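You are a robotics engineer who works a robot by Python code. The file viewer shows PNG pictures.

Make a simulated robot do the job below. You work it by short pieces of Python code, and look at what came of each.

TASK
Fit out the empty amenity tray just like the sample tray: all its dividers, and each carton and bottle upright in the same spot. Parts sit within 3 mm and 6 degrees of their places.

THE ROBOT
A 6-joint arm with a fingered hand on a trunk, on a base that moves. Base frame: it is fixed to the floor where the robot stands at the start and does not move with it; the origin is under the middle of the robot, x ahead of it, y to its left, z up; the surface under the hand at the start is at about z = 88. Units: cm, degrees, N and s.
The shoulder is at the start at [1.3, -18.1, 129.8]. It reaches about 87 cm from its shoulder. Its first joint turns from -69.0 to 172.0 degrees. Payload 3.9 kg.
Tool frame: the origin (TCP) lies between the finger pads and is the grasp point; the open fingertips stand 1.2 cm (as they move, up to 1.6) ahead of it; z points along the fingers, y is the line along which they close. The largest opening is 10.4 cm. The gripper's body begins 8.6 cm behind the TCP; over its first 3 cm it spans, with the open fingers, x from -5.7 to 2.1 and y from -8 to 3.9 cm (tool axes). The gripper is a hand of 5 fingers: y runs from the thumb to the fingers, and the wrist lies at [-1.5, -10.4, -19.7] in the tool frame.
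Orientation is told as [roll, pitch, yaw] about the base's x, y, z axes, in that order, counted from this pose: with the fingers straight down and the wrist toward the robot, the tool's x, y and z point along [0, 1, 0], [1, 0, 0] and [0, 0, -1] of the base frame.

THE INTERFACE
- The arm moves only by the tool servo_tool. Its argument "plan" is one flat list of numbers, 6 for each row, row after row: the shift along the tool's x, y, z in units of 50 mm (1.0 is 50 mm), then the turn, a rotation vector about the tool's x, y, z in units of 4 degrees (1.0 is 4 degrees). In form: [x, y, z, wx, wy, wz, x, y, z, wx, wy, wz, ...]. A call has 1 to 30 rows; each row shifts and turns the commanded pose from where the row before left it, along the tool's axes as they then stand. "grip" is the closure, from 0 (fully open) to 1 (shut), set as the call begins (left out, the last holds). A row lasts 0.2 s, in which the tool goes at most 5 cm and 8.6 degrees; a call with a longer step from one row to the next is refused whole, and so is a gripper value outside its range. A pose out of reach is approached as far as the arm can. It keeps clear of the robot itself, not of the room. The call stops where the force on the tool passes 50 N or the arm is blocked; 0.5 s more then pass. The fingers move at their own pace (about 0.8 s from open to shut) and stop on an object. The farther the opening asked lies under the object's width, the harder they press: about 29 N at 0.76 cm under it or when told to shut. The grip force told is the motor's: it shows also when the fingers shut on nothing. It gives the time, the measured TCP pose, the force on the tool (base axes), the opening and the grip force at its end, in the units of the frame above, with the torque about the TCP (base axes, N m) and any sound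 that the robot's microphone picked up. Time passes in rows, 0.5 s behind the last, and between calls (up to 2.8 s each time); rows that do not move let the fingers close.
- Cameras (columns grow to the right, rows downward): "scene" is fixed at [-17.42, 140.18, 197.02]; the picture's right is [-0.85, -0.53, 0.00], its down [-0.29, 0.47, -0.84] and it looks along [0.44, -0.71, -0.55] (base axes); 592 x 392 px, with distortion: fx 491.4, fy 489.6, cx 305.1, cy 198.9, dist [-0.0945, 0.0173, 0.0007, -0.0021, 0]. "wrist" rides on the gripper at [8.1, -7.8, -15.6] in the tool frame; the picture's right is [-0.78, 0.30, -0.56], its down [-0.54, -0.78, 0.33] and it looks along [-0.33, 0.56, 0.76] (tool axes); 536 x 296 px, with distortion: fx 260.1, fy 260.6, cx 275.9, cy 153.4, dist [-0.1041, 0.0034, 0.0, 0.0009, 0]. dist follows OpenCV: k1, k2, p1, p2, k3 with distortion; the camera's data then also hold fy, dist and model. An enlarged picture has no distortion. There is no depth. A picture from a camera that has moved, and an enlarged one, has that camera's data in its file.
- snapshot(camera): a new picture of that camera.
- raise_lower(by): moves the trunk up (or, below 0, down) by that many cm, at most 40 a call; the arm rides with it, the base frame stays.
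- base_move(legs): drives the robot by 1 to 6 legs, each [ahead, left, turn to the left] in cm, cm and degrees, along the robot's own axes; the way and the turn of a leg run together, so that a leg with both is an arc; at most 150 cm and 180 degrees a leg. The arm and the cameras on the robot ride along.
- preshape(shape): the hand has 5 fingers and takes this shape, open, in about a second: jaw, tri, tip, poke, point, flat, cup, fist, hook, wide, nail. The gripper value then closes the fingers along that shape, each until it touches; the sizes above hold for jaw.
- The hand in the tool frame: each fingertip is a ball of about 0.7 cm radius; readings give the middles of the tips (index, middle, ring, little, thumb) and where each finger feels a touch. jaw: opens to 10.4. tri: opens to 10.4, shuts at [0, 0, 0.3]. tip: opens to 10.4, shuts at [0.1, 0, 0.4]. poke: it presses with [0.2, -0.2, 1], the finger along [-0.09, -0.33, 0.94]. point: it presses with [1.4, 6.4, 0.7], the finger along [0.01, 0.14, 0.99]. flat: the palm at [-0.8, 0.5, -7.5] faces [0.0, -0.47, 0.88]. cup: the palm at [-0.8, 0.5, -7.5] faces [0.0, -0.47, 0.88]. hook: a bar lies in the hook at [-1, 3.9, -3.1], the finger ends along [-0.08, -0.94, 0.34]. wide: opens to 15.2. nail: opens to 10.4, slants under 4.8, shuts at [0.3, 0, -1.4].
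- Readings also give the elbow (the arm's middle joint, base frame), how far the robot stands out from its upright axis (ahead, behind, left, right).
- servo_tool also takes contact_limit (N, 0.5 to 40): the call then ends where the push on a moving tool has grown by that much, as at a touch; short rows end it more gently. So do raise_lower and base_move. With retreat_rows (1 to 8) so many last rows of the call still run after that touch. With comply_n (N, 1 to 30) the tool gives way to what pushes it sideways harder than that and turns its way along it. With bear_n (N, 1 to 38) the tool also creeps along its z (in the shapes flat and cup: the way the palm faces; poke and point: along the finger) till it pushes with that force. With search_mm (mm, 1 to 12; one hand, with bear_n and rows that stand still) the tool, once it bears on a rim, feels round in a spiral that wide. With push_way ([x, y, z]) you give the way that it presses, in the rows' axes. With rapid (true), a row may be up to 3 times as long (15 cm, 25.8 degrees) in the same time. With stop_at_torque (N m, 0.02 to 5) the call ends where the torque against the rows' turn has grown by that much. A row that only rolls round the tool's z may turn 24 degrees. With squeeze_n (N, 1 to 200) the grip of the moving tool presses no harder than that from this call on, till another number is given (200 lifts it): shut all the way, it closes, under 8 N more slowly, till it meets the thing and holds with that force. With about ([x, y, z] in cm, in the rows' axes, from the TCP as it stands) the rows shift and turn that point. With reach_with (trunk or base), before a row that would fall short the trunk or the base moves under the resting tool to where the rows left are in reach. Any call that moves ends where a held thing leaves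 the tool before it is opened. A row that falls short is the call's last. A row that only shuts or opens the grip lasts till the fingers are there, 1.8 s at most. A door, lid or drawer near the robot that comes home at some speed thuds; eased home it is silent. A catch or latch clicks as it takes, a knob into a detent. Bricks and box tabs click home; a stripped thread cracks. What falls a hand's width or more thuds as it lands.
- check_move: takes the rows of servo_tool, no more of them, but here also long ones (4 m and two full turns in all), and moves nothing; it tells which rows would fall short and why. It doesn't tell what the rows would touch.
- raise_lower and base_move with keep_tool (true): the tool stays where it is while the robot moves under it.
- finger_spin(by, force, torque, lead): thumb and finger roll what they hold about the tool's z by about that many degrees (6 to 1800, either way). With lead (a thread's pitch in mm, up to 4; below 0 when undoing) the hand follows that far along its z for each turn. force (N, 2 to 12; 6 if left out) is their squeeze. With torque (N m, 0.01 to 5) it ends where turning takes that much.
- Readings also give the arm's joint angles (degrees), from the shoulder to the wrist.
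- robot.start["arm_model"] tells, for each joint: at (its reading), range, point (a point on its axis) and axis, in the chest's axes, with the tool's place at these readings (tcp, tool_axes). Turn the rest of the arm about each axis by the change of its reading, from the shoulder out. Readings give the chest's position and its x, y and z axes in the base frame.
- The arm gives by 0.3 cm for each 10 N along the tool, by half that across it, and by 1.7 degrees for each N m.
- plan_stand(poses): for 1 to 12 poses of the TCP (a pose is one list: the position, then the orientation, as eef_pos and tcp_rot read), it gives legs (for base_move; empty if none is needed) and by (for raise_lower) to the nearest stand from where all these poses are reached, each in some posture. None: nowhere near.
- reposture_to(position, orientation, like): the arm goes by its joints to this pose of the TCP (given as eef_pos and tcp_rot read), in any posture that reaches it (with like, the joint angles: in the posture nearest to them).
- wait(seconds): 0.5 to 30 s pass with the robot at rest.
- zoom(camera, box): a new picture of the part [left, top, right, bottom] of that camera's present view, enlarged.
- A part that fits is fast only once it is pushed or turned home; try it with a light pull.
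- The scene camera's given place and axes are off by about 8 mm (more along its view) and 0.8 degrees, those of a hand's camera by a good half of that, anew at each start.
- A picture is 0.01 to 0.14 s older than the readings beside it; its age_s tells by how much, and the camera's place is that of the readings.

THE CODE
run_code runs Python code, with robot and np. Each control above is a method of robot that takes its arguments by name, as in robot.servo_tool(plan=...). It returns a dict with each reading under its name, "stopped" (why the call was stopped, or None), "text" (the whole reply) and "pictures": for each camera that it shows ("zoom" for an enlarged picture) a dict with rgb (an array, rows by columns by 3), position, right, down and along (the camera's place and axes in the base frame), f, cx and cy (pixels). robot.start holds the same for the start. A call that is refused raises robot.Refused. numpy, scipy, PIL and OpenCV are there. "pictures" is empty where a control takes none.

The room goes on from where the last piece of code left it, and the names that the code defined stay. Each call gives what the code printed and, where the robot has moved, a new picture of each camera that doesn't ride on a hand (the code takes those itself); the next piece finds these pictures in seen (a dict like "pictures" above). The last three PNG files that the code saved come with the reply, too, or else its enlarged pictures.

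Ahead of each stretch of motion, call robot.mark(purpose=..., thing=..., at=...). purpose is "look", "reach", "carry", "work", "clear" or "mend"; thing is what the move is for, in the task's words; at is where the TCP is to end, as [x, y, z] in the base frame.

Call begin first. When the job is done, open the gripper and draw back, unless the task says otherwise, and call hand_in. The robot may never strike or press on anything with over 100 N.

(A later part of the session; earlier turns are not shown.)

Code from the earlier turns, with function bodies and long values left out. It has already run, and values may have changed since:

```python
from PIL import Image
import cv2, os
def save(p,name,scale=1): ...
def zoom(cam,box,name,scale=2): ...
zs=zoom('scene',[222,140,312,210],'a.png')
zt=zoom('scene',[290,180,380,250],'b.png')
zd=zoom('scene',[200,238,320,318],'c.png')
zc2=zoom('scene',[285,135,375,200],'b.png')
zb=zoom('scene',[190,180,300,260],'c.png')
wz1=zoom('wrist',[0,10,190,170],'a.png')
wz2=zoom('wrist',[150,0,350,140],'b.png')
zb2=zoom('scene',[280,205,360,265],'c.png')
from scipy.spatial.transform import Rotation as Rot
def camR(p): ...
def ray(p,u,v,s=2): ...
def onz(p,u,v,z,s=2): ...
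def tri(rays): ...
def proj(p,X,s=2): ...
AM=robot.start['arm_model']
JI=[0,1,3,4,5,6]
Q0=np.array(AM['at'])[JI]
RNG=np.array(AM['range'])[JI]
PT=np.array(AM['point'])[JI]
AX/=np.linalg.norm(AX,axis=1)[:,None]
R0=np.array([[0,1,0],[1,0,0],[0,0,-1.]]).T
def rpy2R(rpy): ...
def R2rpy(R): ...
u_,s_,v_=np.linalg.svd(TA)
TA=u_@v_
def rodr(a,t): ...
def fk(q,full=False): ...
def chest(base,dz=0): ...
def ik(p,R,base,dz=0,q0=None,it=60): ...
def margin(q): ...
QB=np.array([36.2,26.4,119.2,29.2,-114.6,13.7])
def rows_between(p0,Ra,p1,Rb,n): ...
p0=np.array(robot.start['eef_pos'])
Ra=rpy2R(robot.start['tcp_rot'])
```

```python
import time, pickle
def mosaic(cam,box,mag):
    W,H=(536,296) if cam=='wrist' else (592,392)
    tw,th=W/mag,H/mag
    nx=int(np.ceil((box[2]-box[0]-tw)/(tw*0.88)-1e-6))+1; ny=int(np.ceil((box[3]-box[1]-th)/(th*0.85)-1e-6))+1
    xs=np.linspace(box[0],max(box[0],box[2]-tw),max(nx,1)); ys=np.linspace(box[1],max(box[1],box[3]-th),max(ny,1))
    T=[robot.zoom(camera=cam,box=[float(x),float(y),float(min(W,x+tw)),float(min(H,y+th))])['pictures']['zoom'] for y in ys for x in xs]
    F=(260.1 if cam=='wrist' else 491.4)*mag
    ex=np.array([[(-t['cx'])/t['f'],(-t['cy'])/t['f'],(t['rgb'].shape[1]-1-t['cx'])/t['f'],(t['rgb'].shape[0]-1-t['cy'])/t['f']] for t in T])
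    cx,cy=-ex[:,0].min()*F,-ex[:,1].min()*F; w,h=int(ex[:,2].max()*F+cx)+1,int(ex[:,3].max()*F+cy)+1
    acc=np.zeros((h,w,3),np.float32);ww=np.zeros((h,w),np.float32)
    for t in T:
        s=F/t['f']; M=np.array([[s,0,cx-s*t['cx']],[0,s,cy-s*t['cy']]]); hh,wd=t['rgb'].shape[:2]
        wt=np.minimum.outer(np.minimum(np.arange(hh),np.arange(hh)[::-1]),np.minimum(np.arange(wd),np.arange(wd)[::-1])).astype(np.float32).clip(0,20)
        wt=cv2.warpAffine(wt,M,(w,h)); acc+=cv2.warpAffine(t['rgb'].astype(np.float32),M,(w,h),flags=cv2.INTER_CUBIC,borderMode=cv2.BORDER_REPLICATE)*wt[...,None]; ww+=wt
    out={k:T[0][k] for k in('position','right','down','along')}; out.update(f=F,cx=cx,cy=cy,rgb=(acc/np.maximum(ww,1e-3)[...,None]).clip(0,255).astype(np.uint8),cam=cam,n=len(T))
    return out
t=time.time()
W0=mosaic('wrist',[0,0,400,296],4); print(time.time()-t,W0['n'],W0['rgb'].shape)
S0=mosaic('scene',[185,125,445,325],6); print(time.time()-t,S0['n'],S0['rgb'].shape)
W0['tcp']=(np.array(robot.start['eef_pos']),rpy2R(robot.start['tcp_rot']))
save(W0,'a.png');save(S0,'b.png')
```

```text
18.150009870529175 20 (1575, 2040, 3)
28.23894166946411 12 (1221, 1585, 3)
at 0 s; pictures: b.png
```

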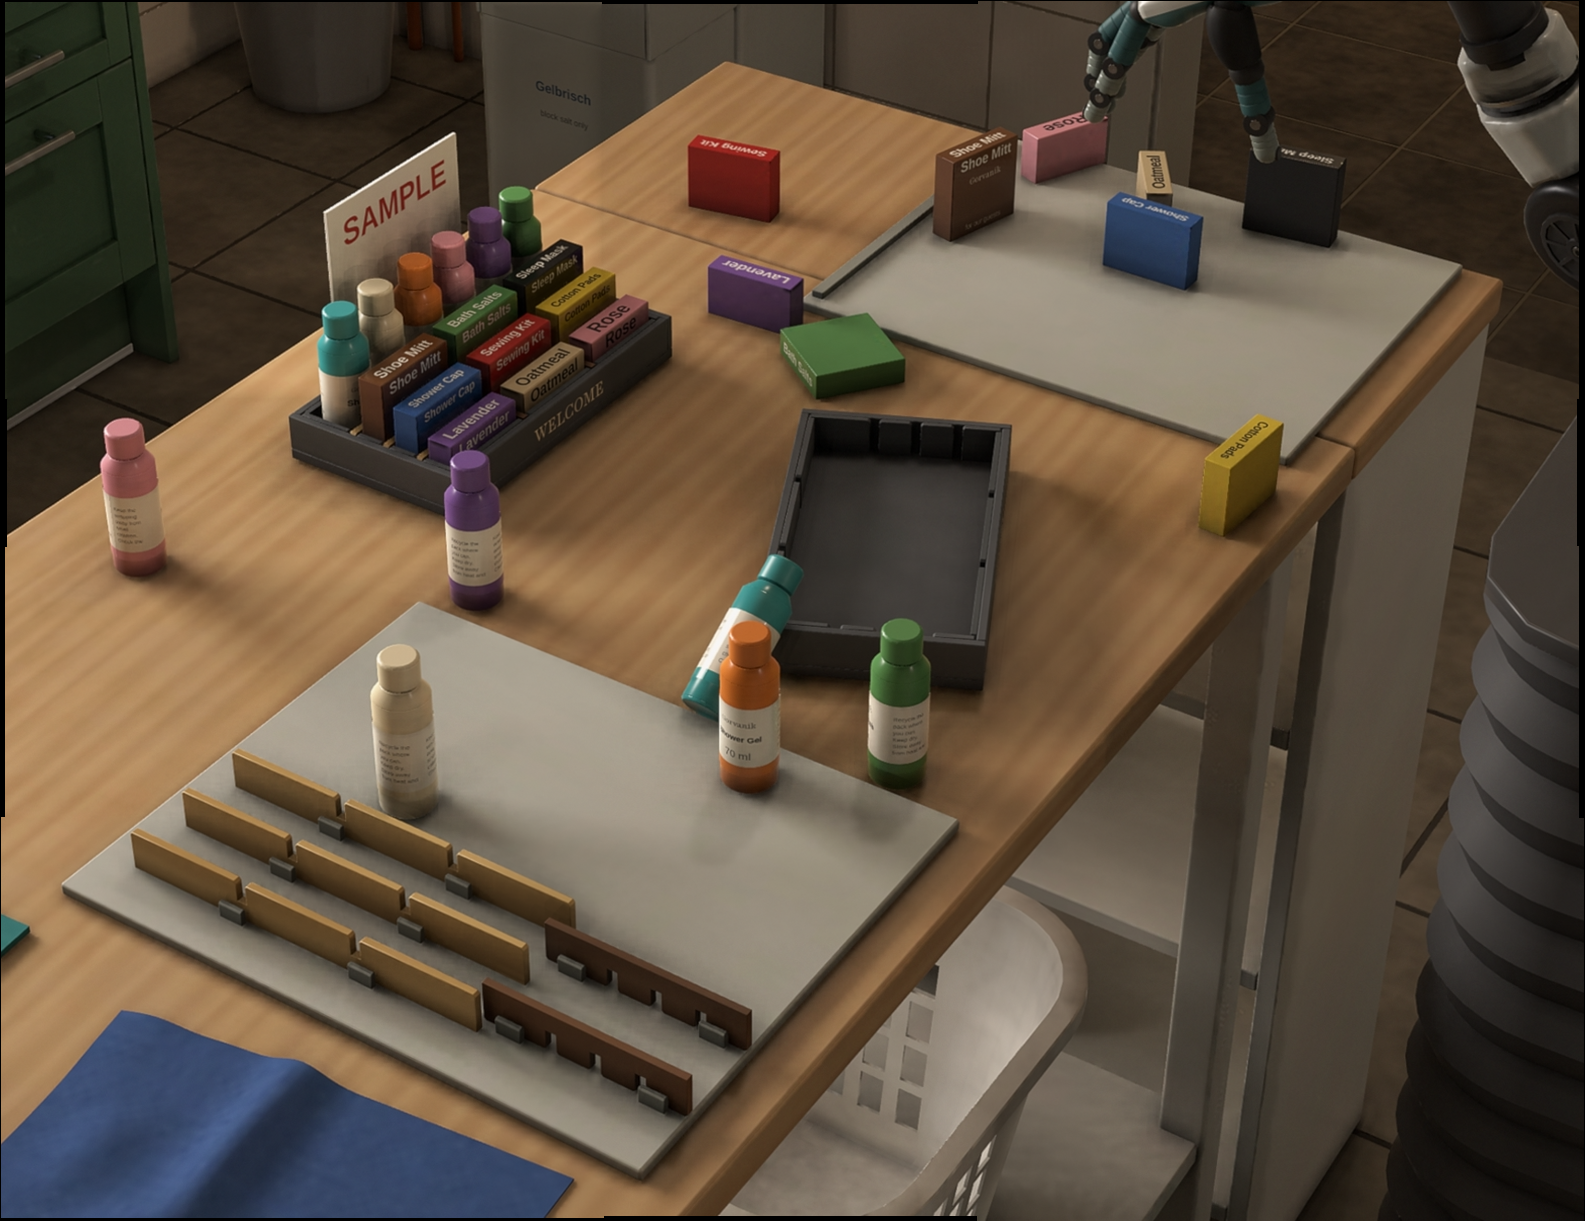

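View /workdir/runs/start0/a.png

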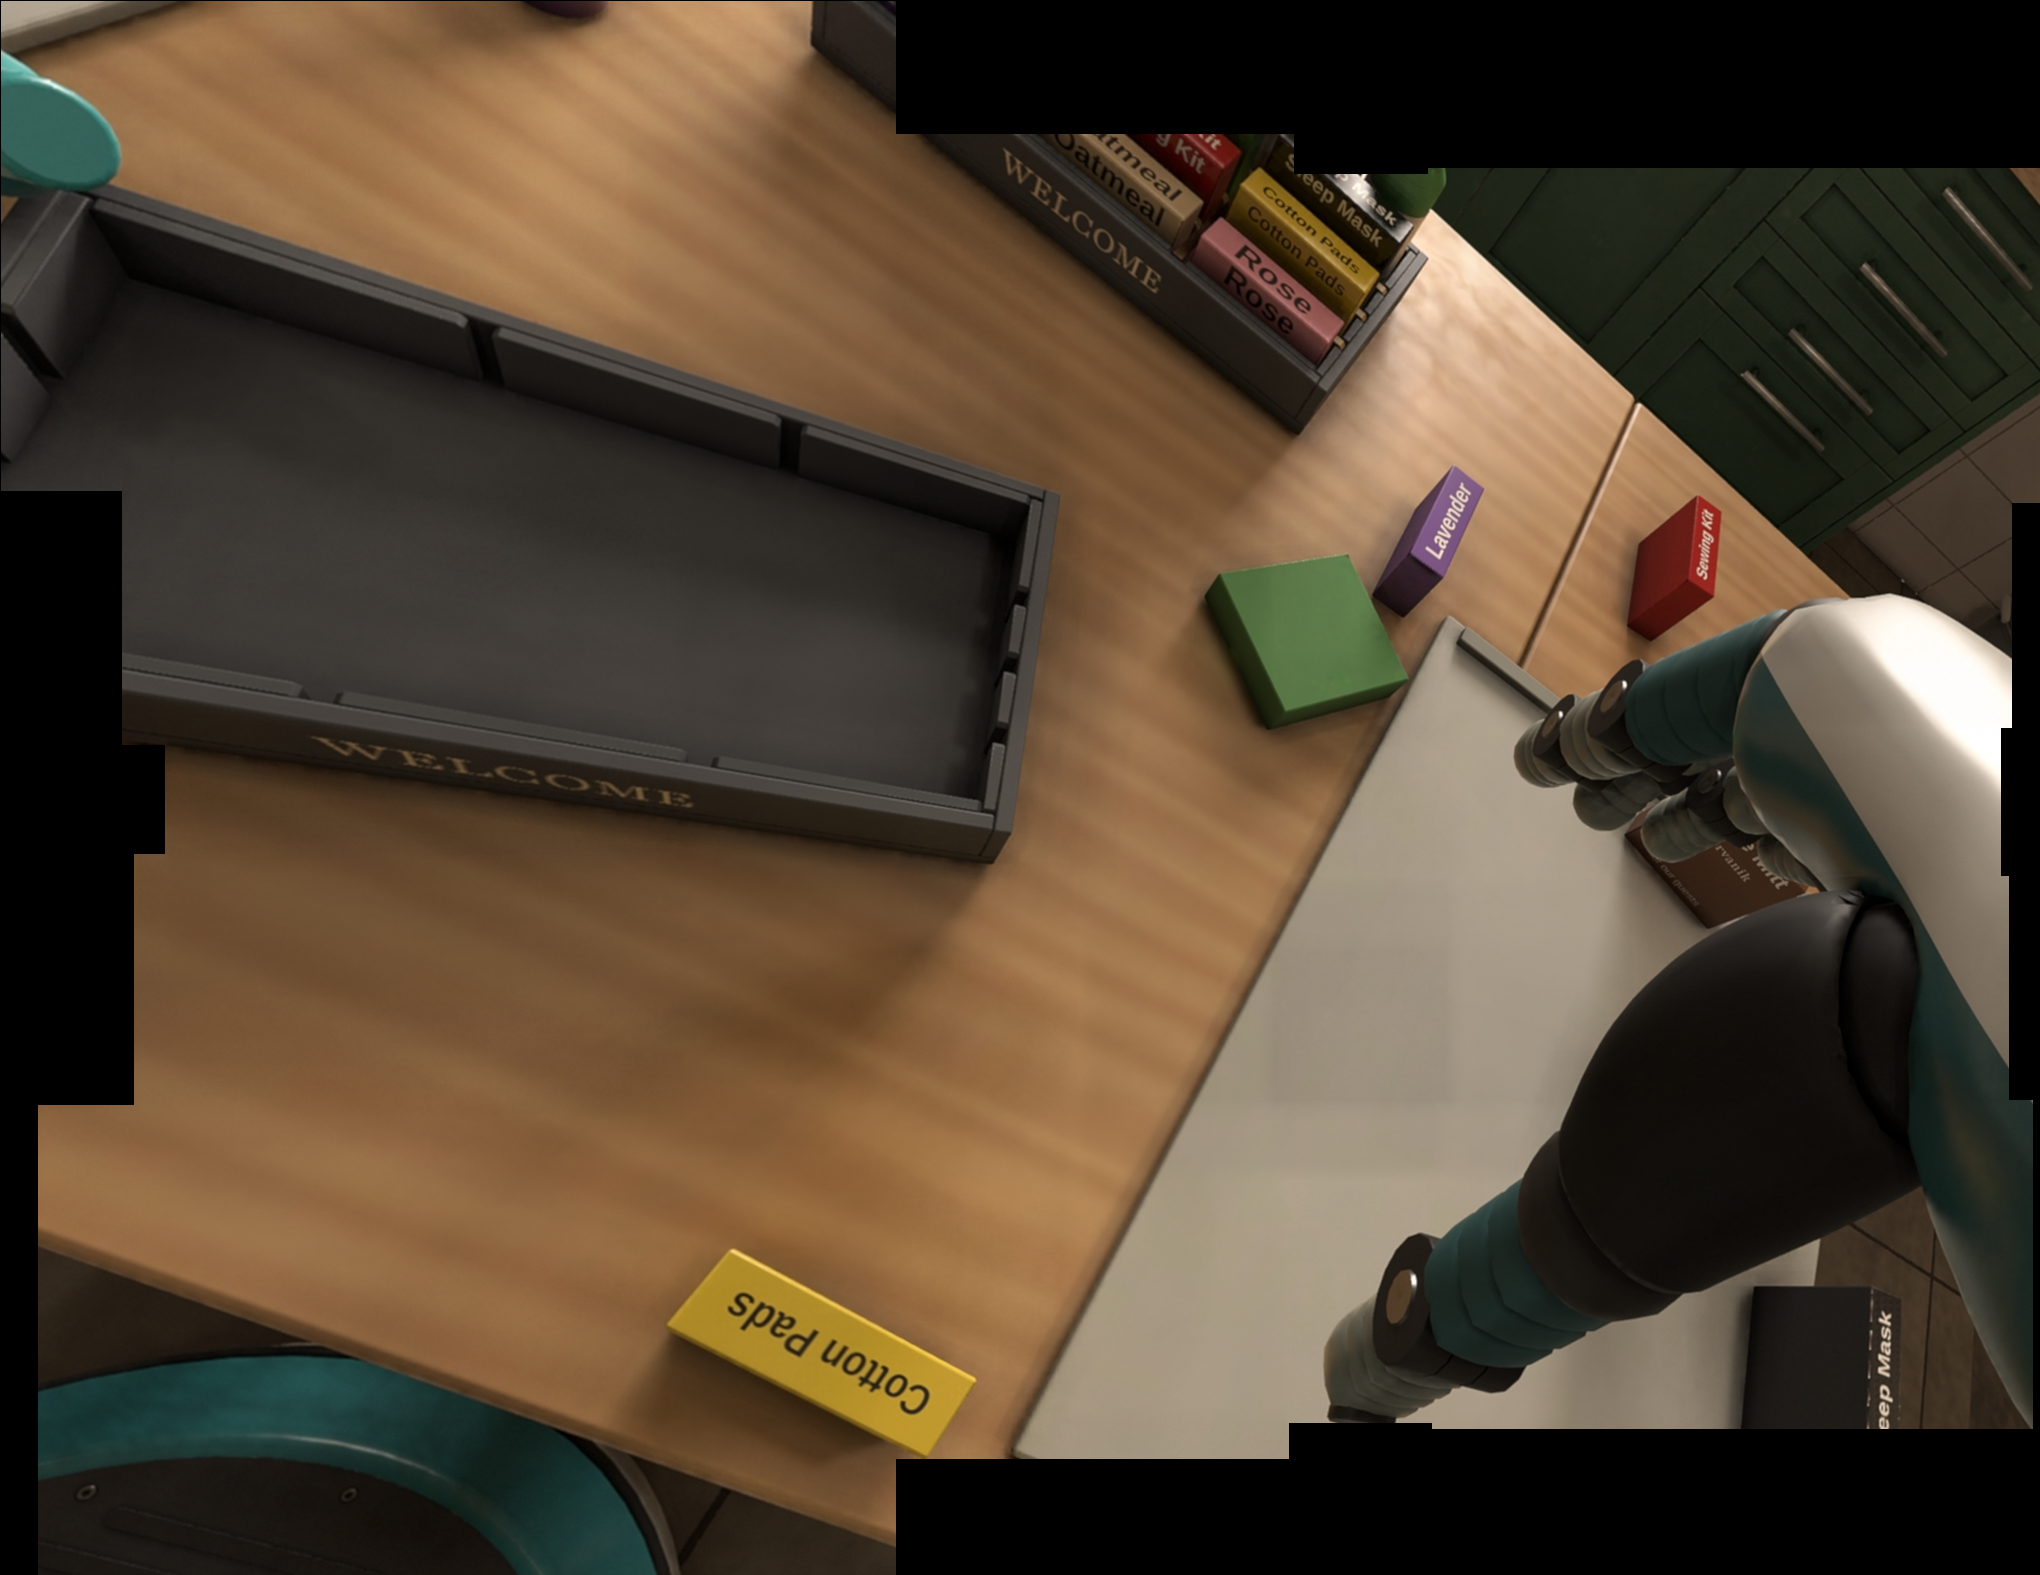

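```python
def T2(a,b): return tri([ray(S0,*a,1),ray(W0,*b,1)])
print('mat corners',T2((1286,459),(1015,1448)),T2((803,303),(1450,617)))
print('cotton',T2((1203,462),(733,1249)),T2((1224,472),(668,1325)),T2((1285,423),(928,1455)),T2((1262,415),(976,1379)))
print('lav',T2((720,257),(1453,467)),T2((803,279),(1441,580)))
print('edge',onz(W0,40,1230,86.7,1),onz(W0,895,1530,86.7,1),onz(S0,1354,450,86.7,1),onz(S0,690,1190,86.7,1),onz(S0,1500,283,86.7,1))
for n,pts,z in [('sew',[(688,146),(772,160),(780,152),(697,136)],92.2),('lav',[(708,267),(790,289),(803,279),(720,257)],91),('shoe',[(936,156),(951,162),(1017,135),(1000,129)],94.3),('rose',[(1022,136),(1036,143),(1109,121)],91.6),('oat',[(1138,152),(1164,152),(1172,193),(1146,193)],91.6),('cap',[(1107,205),(1191,227),(1203,214),(1120,194)],92.9),('sleep',[(1339,167),(1346,156),(1250,153)],94.3),('cotton',[(1203,462),(1224,472),(1285,423),(1262,415)],92.2)]:
    print(n,[onz(S0,*q,z,1)[:2] for q in pts])
for n,a,b,z in [('pink',(123,428),(139,562),86.7),('purple',(469,461),(477,593),86.7),('cream',(398,657),(408,802),87.5),('orange',(750,633),(748,775),87.5),('green',(902,630),(897,770),86.7)]:
    B=onz(S0,*b,z,1); o,d=ray(S0,*a,1); t=(B[:2]-o[:2])@d[:2]/(d[:2]@d[:2]); print(n,B,o+t*d)
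print('teal cap',T2((784,564),(62,135)), onz(S0,700,705,88,1))
```

```text
mat corners (array([ 38.01, -21.81,  87.09]), [0.59, 0.59]) (array([ 77.87, -23.23,  86.72]), [0.45, 0.45])
cotton (array([ 40.09, -11.63,  91.73]), [0.51, 0.51]) (array([ 38.27, -11.31,  91.78]), [0.7, 0.7]) (array([ 37.35, -18.59,  91.96]), [0.52, 0.52]) (array([ 39.2 , -18.87,  91.78]), [0.4, 0.4])
lav (array([ 82.14, -18.69,  91.4 ]), [0.29, 0.29]) (array([ 76.55, -21.12,  90.04]), [0.27, 0.27])
edge [35.09  0.99 86.7 ] [ 34.61 -19.99  86.7 ] [ 35.19 -25.52  86.7 ] [37.93 54.7  86.7 ] [ 34.5  -52.78  86.7 ]
sew [array([ 92.28, -30.54]), array([ 85.59, -31.97]), array([ 85.75, -33.42]), array([ 92.59, -32.33])]
lav [array([ 82.09, -17.22]), array([ 75.4 , -17.62]), array([ 75.34, -19.35]), array([ 82.13, -18.92])]
shoe [array([ 73.4 , -35.56]), array([ 71.98, -35.3 ]), array([ 69.81, -41.83]), array([ 71.37, -42.04])]
rose [array([ 71.69, -46.67]), array([ 70.22, -46.19]), array([ 67.05, -52.58])]
oat [array([ 62.85, -48.99]), array([ 61.14, -50.04]), array([ 57.81, -44.26]), array([ 59.48, -43.23])]
cap [array([ 60.18, -37.75]), array([ 53.51, -37.94]), array([ 53.59, -40.21]), array([ 60.11, -39.81])]
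sleep [array([ 47.03, -49.84]), array([ 47.25, -51.78]), array([ 53.57, -48.43])]
cotton [array([ 40.32, -10.79]), array([ 38.69, -10.43]), array([ 37.65, -17.92]), array([ 39.33, -18.03])]
pink [96.89 28.29 86.7 ] [96.8  28.2  96.97]
purple [76.34 19.55 86.7 ] [76.36 19.56 96.76]
cream [67.04 39.06 87.5 ] [66.99 39.01 97.91]
orange [51.73 26.71 87.5 ] [51.67 26.67 97.77]
green [45.06 20.89 86.7 ] [45.09 20.91 96.91]
teal cap (array([55.99, 15.52, 94.08]), [0.1, 0.1]) [57.26 23.18 88.  ]
at 0 s; pictures: none, as the robot has not moved
```

```python
QN=np.array([15,10,95,10,-75,5.])
def evalpose(p,R,base,dz,q0=None):
    q,e=ik(p,R,base,dz,QN if q0 is None else q0,40)
    if e>0.1: return -99,q
    m=min(margin(q),q[2]-25, -q[4]-18)
    return m,q
def elbow(q,base,dz):
    c,Rc=chest(base,dz); return c+Rc@fk(q,True)[2][2]
def search(poses,ys,hs,dzs,x=2.5,top=8):
    res=[]
    for y in ys:
        for h in hs:
            for dz in dzs:
                ms=[];ez=999
                for p,R in poses:
                    m,q=evalpose(p,R,[x,y,h],dz); ms.append(m)
                    if m<-20: break
                    ez=min(ez,elbow(q,[x,y,h],dz)[2])
                res.append((min(ms),y,h,dz,np.round(ms),round(ez)))
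    res.sort(key=lambda r:-r[0])
    for r in res[:top]: print(r)
    return res
Y=lambda a:rpy2R([0,0,a])
t=time.time()
P=[([64.3,52,90],Y(90)),([62,43.5,90],Y(90)),([55.5,3,89.5],Y(24)),([55.5,3,104],Y(24))]
_=search(P,range(20,66,7),range(-10,61,10),(-10,-4,3))
P=[([47,52,90],Y(90)),([57.5,-0.5,89.5],Y(114)),([57.5,-.5,102],Y(114))]
_=search(P,range(5,56,7),range(-10,71,10),(-10,-4,3))
print(time.time()-t)
```

```text
(np.float64(12.966438903545438), 55, 10, 3, array([13., 20., 35., 43.]), 111)
(np.float64(10.95408265739897), 55, 10, -4, array([18., 11., 42., 46.]), 105)
(np.float64(10.11366560728085), 62, 10, -4, array([15., 10., 17., 32.]), 106)
(np.float64(9.645657231338532), 41, 10, -10, array([10., 10., 40., 37.]), 101)
(np.float64(7.43049072221136), 41, 10, -4, array([ 7., 17., 41., 36.]), 106)
(np.float64(6.760313980797946), 55, 0, -10, array([14.,  7., 34., 17.]), 103)
(np.float64(5.484699990641161), 62, 0, -10, array([13.,  5.,  8., 16.]), 105)
(np.float64(4.989908342450274), 48, 0, -10, array([ 5., 10., 34., 16.]), 100)
(np.float64(9.479727217068), 33, 30, 3, array([ 9., 15., 17.]), 103)
(np.float64(7.668086403219403), 33, 30, -4, array([ 8., 16., 15.]), 97)
(np.float64(3.2386923038245783), 40, 30, -4, array([8., 6., 3.]), 95)
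(np.float64(2.6226299414066183), 26, 30, 3, array([ 3., 19., 21.]), 106)
(np.float64(1.9638671062824358), 33, 30, -10, array([ 2., 18., 20.]), 93)
(np.float64(0.6568404137975214), 5, 40, -4, array([ 1., 31., 31.]), 109)
(np.float64(0.27758044478002475), 26, 30, -4, array([ 0., 20., 19.]), 100)
(np.float64(-0.4281987015824882), 5, 40, -10, array([-0., 32., 25.]), 105)
4.920093774795532
at 0 s; pictures: none, as the robot has not moved
```

```python
P=[([64.3,52,90],Y(90)),([61.5,43.5,90],Y(90)),([61.5,43.5,101],Y(90)),([55.5,3,89.5],Y(24)),([55.5,3,101],Y(24))]
res=search(P,range(42,62,3),range(4,26,4),(-6,-3,0,3))
for b in ([2.5,52,12],):
  for p,R in P: print(evalpose(p,R,b,0))
# joint-space line between the two wrist postures
b=[2.5,52,12]; c,Rc=chest(b)
qt=evalpose([63,48,103],Y(80),b,0)[1]
for s in np.linspace(0,1,11):
    q=Q0+(qt-Q0)*s; p,R=fk(q); print(s.round(1),c+Rc@p,(Rc@R)[:,2])
```

```text
(np.float64(8.154293054772197), 60, 16, 3, array([23., 19.,  8., 17., 33.]), 110)
(np.float64(7.391088645823515), 48, 12, 3, array([ 9., 21.,  7., 33., 13.]), 110)
(np.float64(6.686398513176769), 51, 12, 3, array([14., 20.,  7., 34., 23.]), 110)
(np.float64(6.283008378003046), 54, 12, 3, array([18., 19.,  6., 37., 31.]), 110)
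(np.float64(6.101813160322607), 57, 12, 3, array([20., 19.,  6., 29., 39.]), 110)
(np.float64(6.073774810343323), 60, 12, 3, array([20., 18.,  6., 11., 36.]), 111)
(np.float64(5.596745215528571), 57, 8, 3, array([ 7., 19.,  6., 25., 44.]), 112)
(np.float64(4.618786193343723), 48, 8, 0, array([ 7., 18.,  5., 42., 45.]), 109)
(np.float64(23.388346457142536), array([ 50.78,   0.39,  48.65,  36.5 , -90.6 , -74.94]))
(np.float64(15.914190263554119), array([ 40.65,   9.73,  66.33,  44.99, -99.09, -73.23]))
(np.float64(3.39647244936441), array([  45.75,   11.31,   78.2 ,   49.39, -111.6 ,  -61.39]))
(np.float64(33.99068170536168), array([  1.11,  63.49,  75.67,  82.82, -51.99, -32.09]))
(-99, array([-19.42,  95.44,  83.89, 116.41, -37.78, -29.98]))
0.0 [ 52.34  42.29 112.49] [ 0.01 -0.   -1.  ]
0.1 [ 53.18  51.99 119.1 ] [ 0.08  0.49 -0.87]
0.2 [ 51.34  57.52 130.03] [-0.03  0.89 -0.45]
0.3 [ 50.12  55.7  142.4 ] [-0.2   0.97  0.16]
0.4 [ 52.66  47.05 151.5 ] [-0.22  0.65  0.73]
0.5 [ 59.78  35.74 153.14] [0.   0.08 1.  ]
0.6 [ 69.17  27.37 146.04] [ 0.38 -0.44  0.81]
0.7 [ 76.58  25.89 132.71] [ 0.7  -0.66  0.27]
0.8 [ 78.22  31.43 118.21] [ 0.76 -0.53 -0.38]
0.9 [ 72.95  40.47 107.5 ] [ 0.48 -0.22 -0.85]
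1.0 [ 63.  48. 103.] [ 0. -0. -1.]
at 0 s; pictures: none, as the robot has not moved
```

```python
for z in (35,45,55): print(z,onz(S0,1086,975,z,1),onz(S0,960,1200,z,1))
for z in (10,15,20): print('shelf',z,onz(S0,1195,1140,z,1))
print('leg top',onz(S0,1270,575,82,1),onz(S0,1345,495,82,1))
zz=zoom('scene',[230,220,470,392],'a.png')
```

```text
35 [ 49.34 -20.71  35.  ] [46.78  5.16 35.  ]
45 [ 45.22 -10.78  45.  ] [42.81 13.49 45.  ]
55 [41.1  -0.85 55.  ] [38.85 21.83 55.  ]
shelf 10 [ 42.82 -32.19  10.  ]
shelf 15 [ 41.21 -27.58  15.  ]
shelf 20 [ 39.6  -22.98  20.  ]
leg top [ 36.46 -15.21  82.  ] [ 35.81 -26.85  82.  ]
at 0 s; pictures: a.png
```

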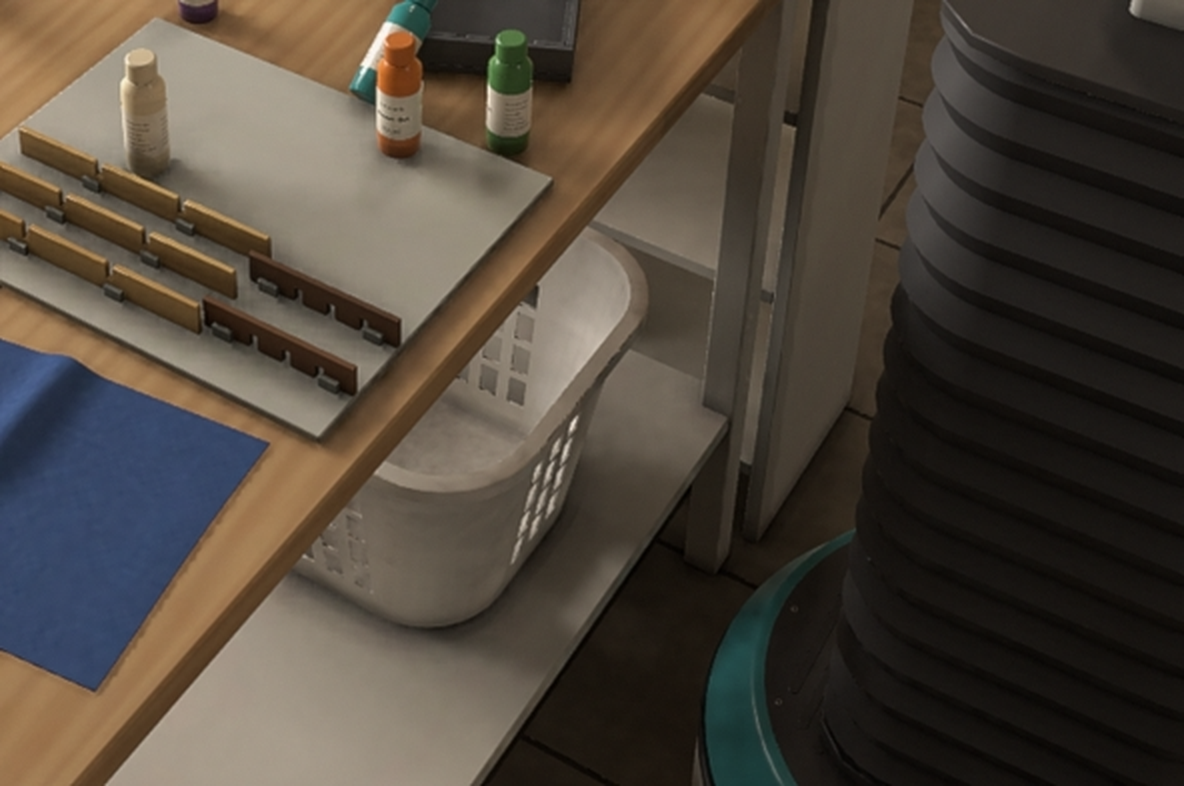

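```python
ST=dict(robot.start)
def upd(r,show=True):
    global ST
    ST=r
    if show:
        print('stop',r.get('stopped'),'t',r['clock'],'p',r['eef_pos'],'rot',r['tcp_rot'],'F',r['contact_force'],'M',r.get('moment'),'gap',r['finger_gap'],'gf',r['grasp_force'])
        print('   q',r['joint angles'],'base',r['robot x, y, heading'],'trunk',r['trunk travel left (down, up)'],{k:v for k,v in r.items() if 'touch' in k or 'sound' in k or 'hear' in k})
    return r
def tcp(): return np.array(ST['eef_pos'],float),rpy2R(ST['tcp_rot'])
def leg_to(x,y,h,frm=None):
    bx,by,bh=ST['robot x, y, heading'] if frm is None else frm
    th=np.radians(h-bh); d=rodr([0,0,1],-np.radians(bh)-th/2)[:2,:2]@np.array([x-bx,y-by])/np.sinc(th/2/np.pi)
    return [float(d[0]),float(d[1]),float(h-bh)]
VIEWS={'W0':W0}
def wview(name,box=[0,0,400,296],mag=4):
    m=mosaic('wrist',box,mag); m['tcp']=tcp(); m['st']={k:v for k,v in ST.items() if k!='pictures'}; VIEWS[name]=m; return m
def show(p,name,crop=None,maxw=1600):
    im=Image.fromarray(p['rgb'] if isinstance(p,dict) else p)
    if crop: im=im.crop(crop)
    if im.width>maxw: print(name,'scaled',maxw/im.width); im=im.resize((maxw,int(im.height*maxw/im.width)),Image.LANCZOS)
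    im.save(name)
robot.mark(purpose='reach',thing='long divider',at=[64,52,90])
r=upd(robot.base_move(legs=[leg_to(1.5,27,6)]))
print(r['text'])
W1=wview('W1'); save(W1,'w1.png')
```

```text
stop None t 2.4 p [49.83, 12.79, 111.69] rot [0.0, 0.1, 6.6] F [0.7, 0.2, -1.0] M [-0.05, 0.03, 0.0] gap 10.37 gf 0.1
   q [36.3, 26.3, 0.0, 119.2, -150.9, 114.7, -166.3] base [0.79, 27.53, 6.6] trunk [-40.0, 5.7] {}
clock: 2.4
eef_pos: [49.83, 12.79, 111.69]
tcp_rot: [0.0, 0.1, 6.6]
contact_force: [0.7, 0.2, -1.0]
moment: [-0.05, 0.03, 0.0]
finger_gap: 10.37
grasp_force: 0.1
shape: jaw
fingertips: [[0.6, 5.87, 0.31], [-1.13, 5.87, 0.35], [-2.76, 5.88, 0.04], [-4.26, 5.64, -1.94], [-0.03, -5.91, 0.16]]
joint angles: [36.3, 26.3, 0.0, 119.2, -150.9, 114.7, -166.3]
elbow: [25.9, -2.79, 107.43]
trunk travel left (down, up): [-40.0, 5.7]
robot x, y, heading: [0.79, 27.53, 6.6]
stands out: [54.3, 29.5, 28.4, 39.8]
chest position: [-1.26, 26.88, 129.68]
chest axes: [[0.9934, 0.1143, -0.0109], [-0.1143, 0.9934, 0.0017], [0.011, -0.0004, 0.9999]]
at 2 s; pictures: scene
```

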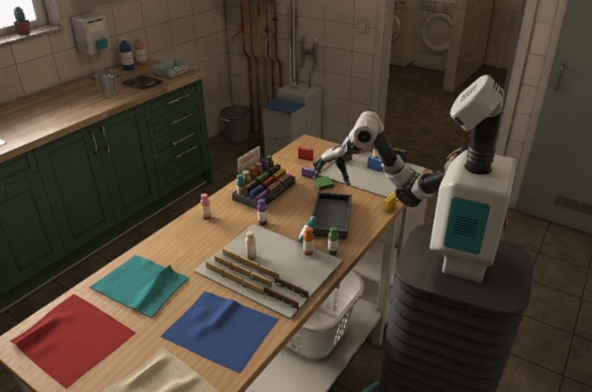

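View /workdir/runs/start0/w1.png

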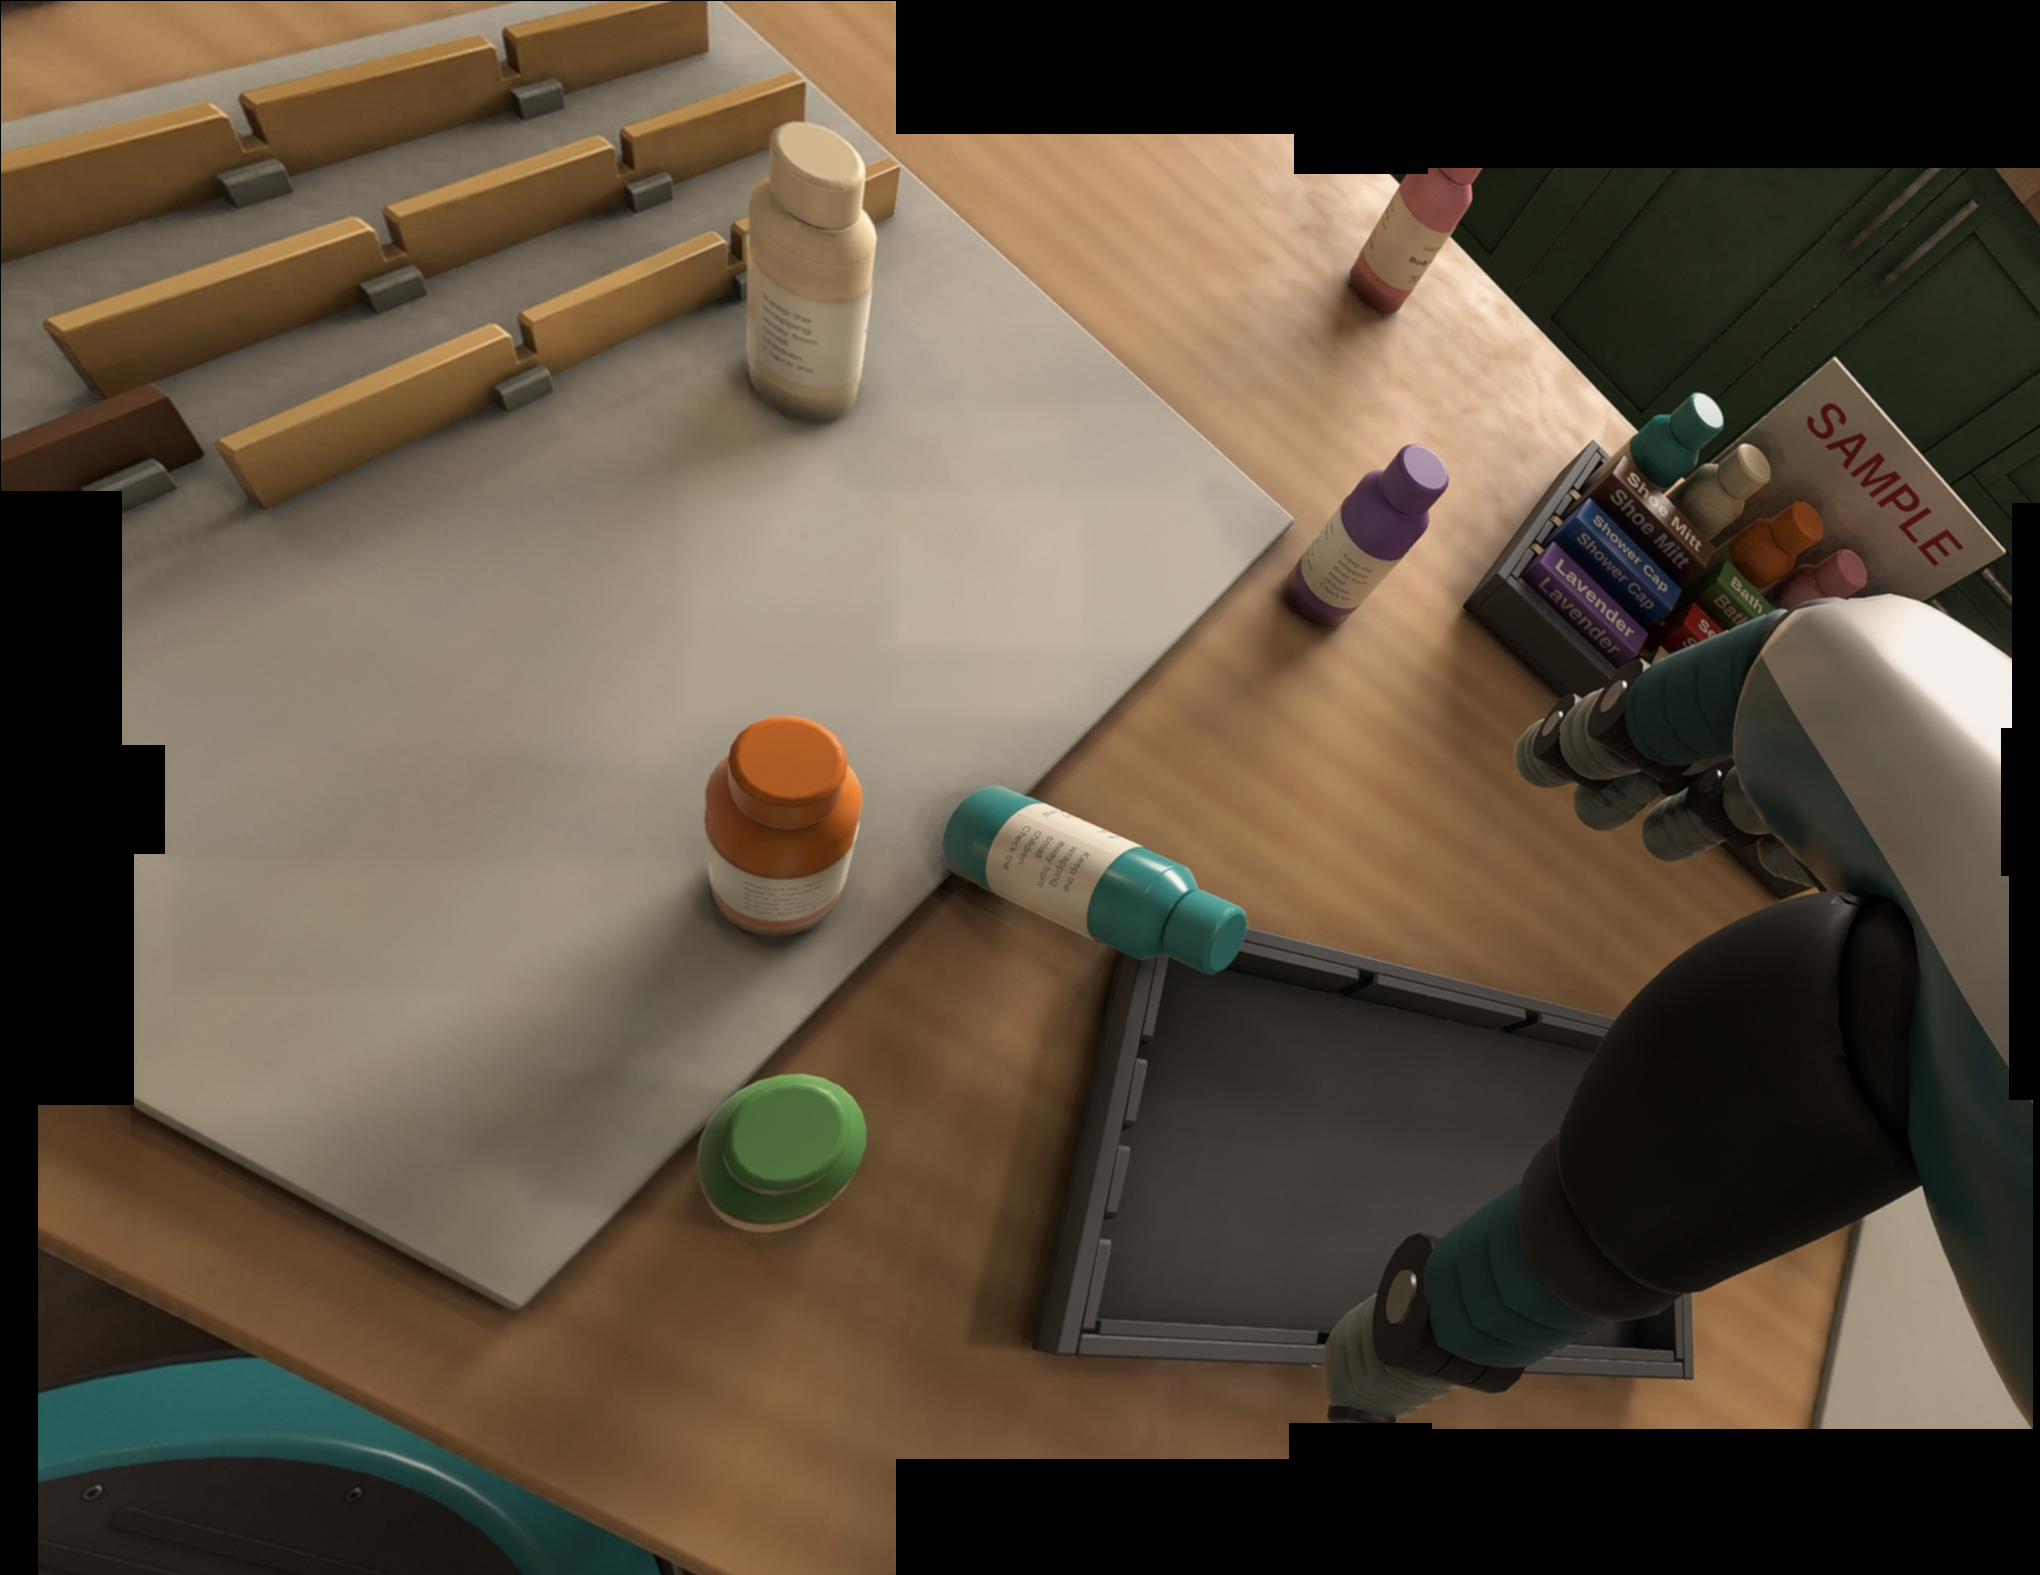

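```python
W1z=mosaic('wrist',[140,160,290,290],6); W1z['tcp']=tcp(); VIEWS['W1z']=W1z; save(W1z,'a.png')
r=upd(robot.base_move(legs=[leg_to(2.5,48,11)]))
W2=wview('W2'); save(W2,'w2.png')
```

```text
stop None t 4.5 p [52.61, 36.7, 111.85] rot [0.1, 0.1, 10.6] F [-0.7, 0.4, 0.2] M [-0.02, 0.01, 0.0] gap 10.37 gf 0.0
   q [36.4, 26.1, 0.0, 119.1, -151.0, 114.8, -166.4] base [2.94, 47.6, 10.7] trunk [-40.0, 5.7] {}
at 5 s; pictures: scene, a.png
```

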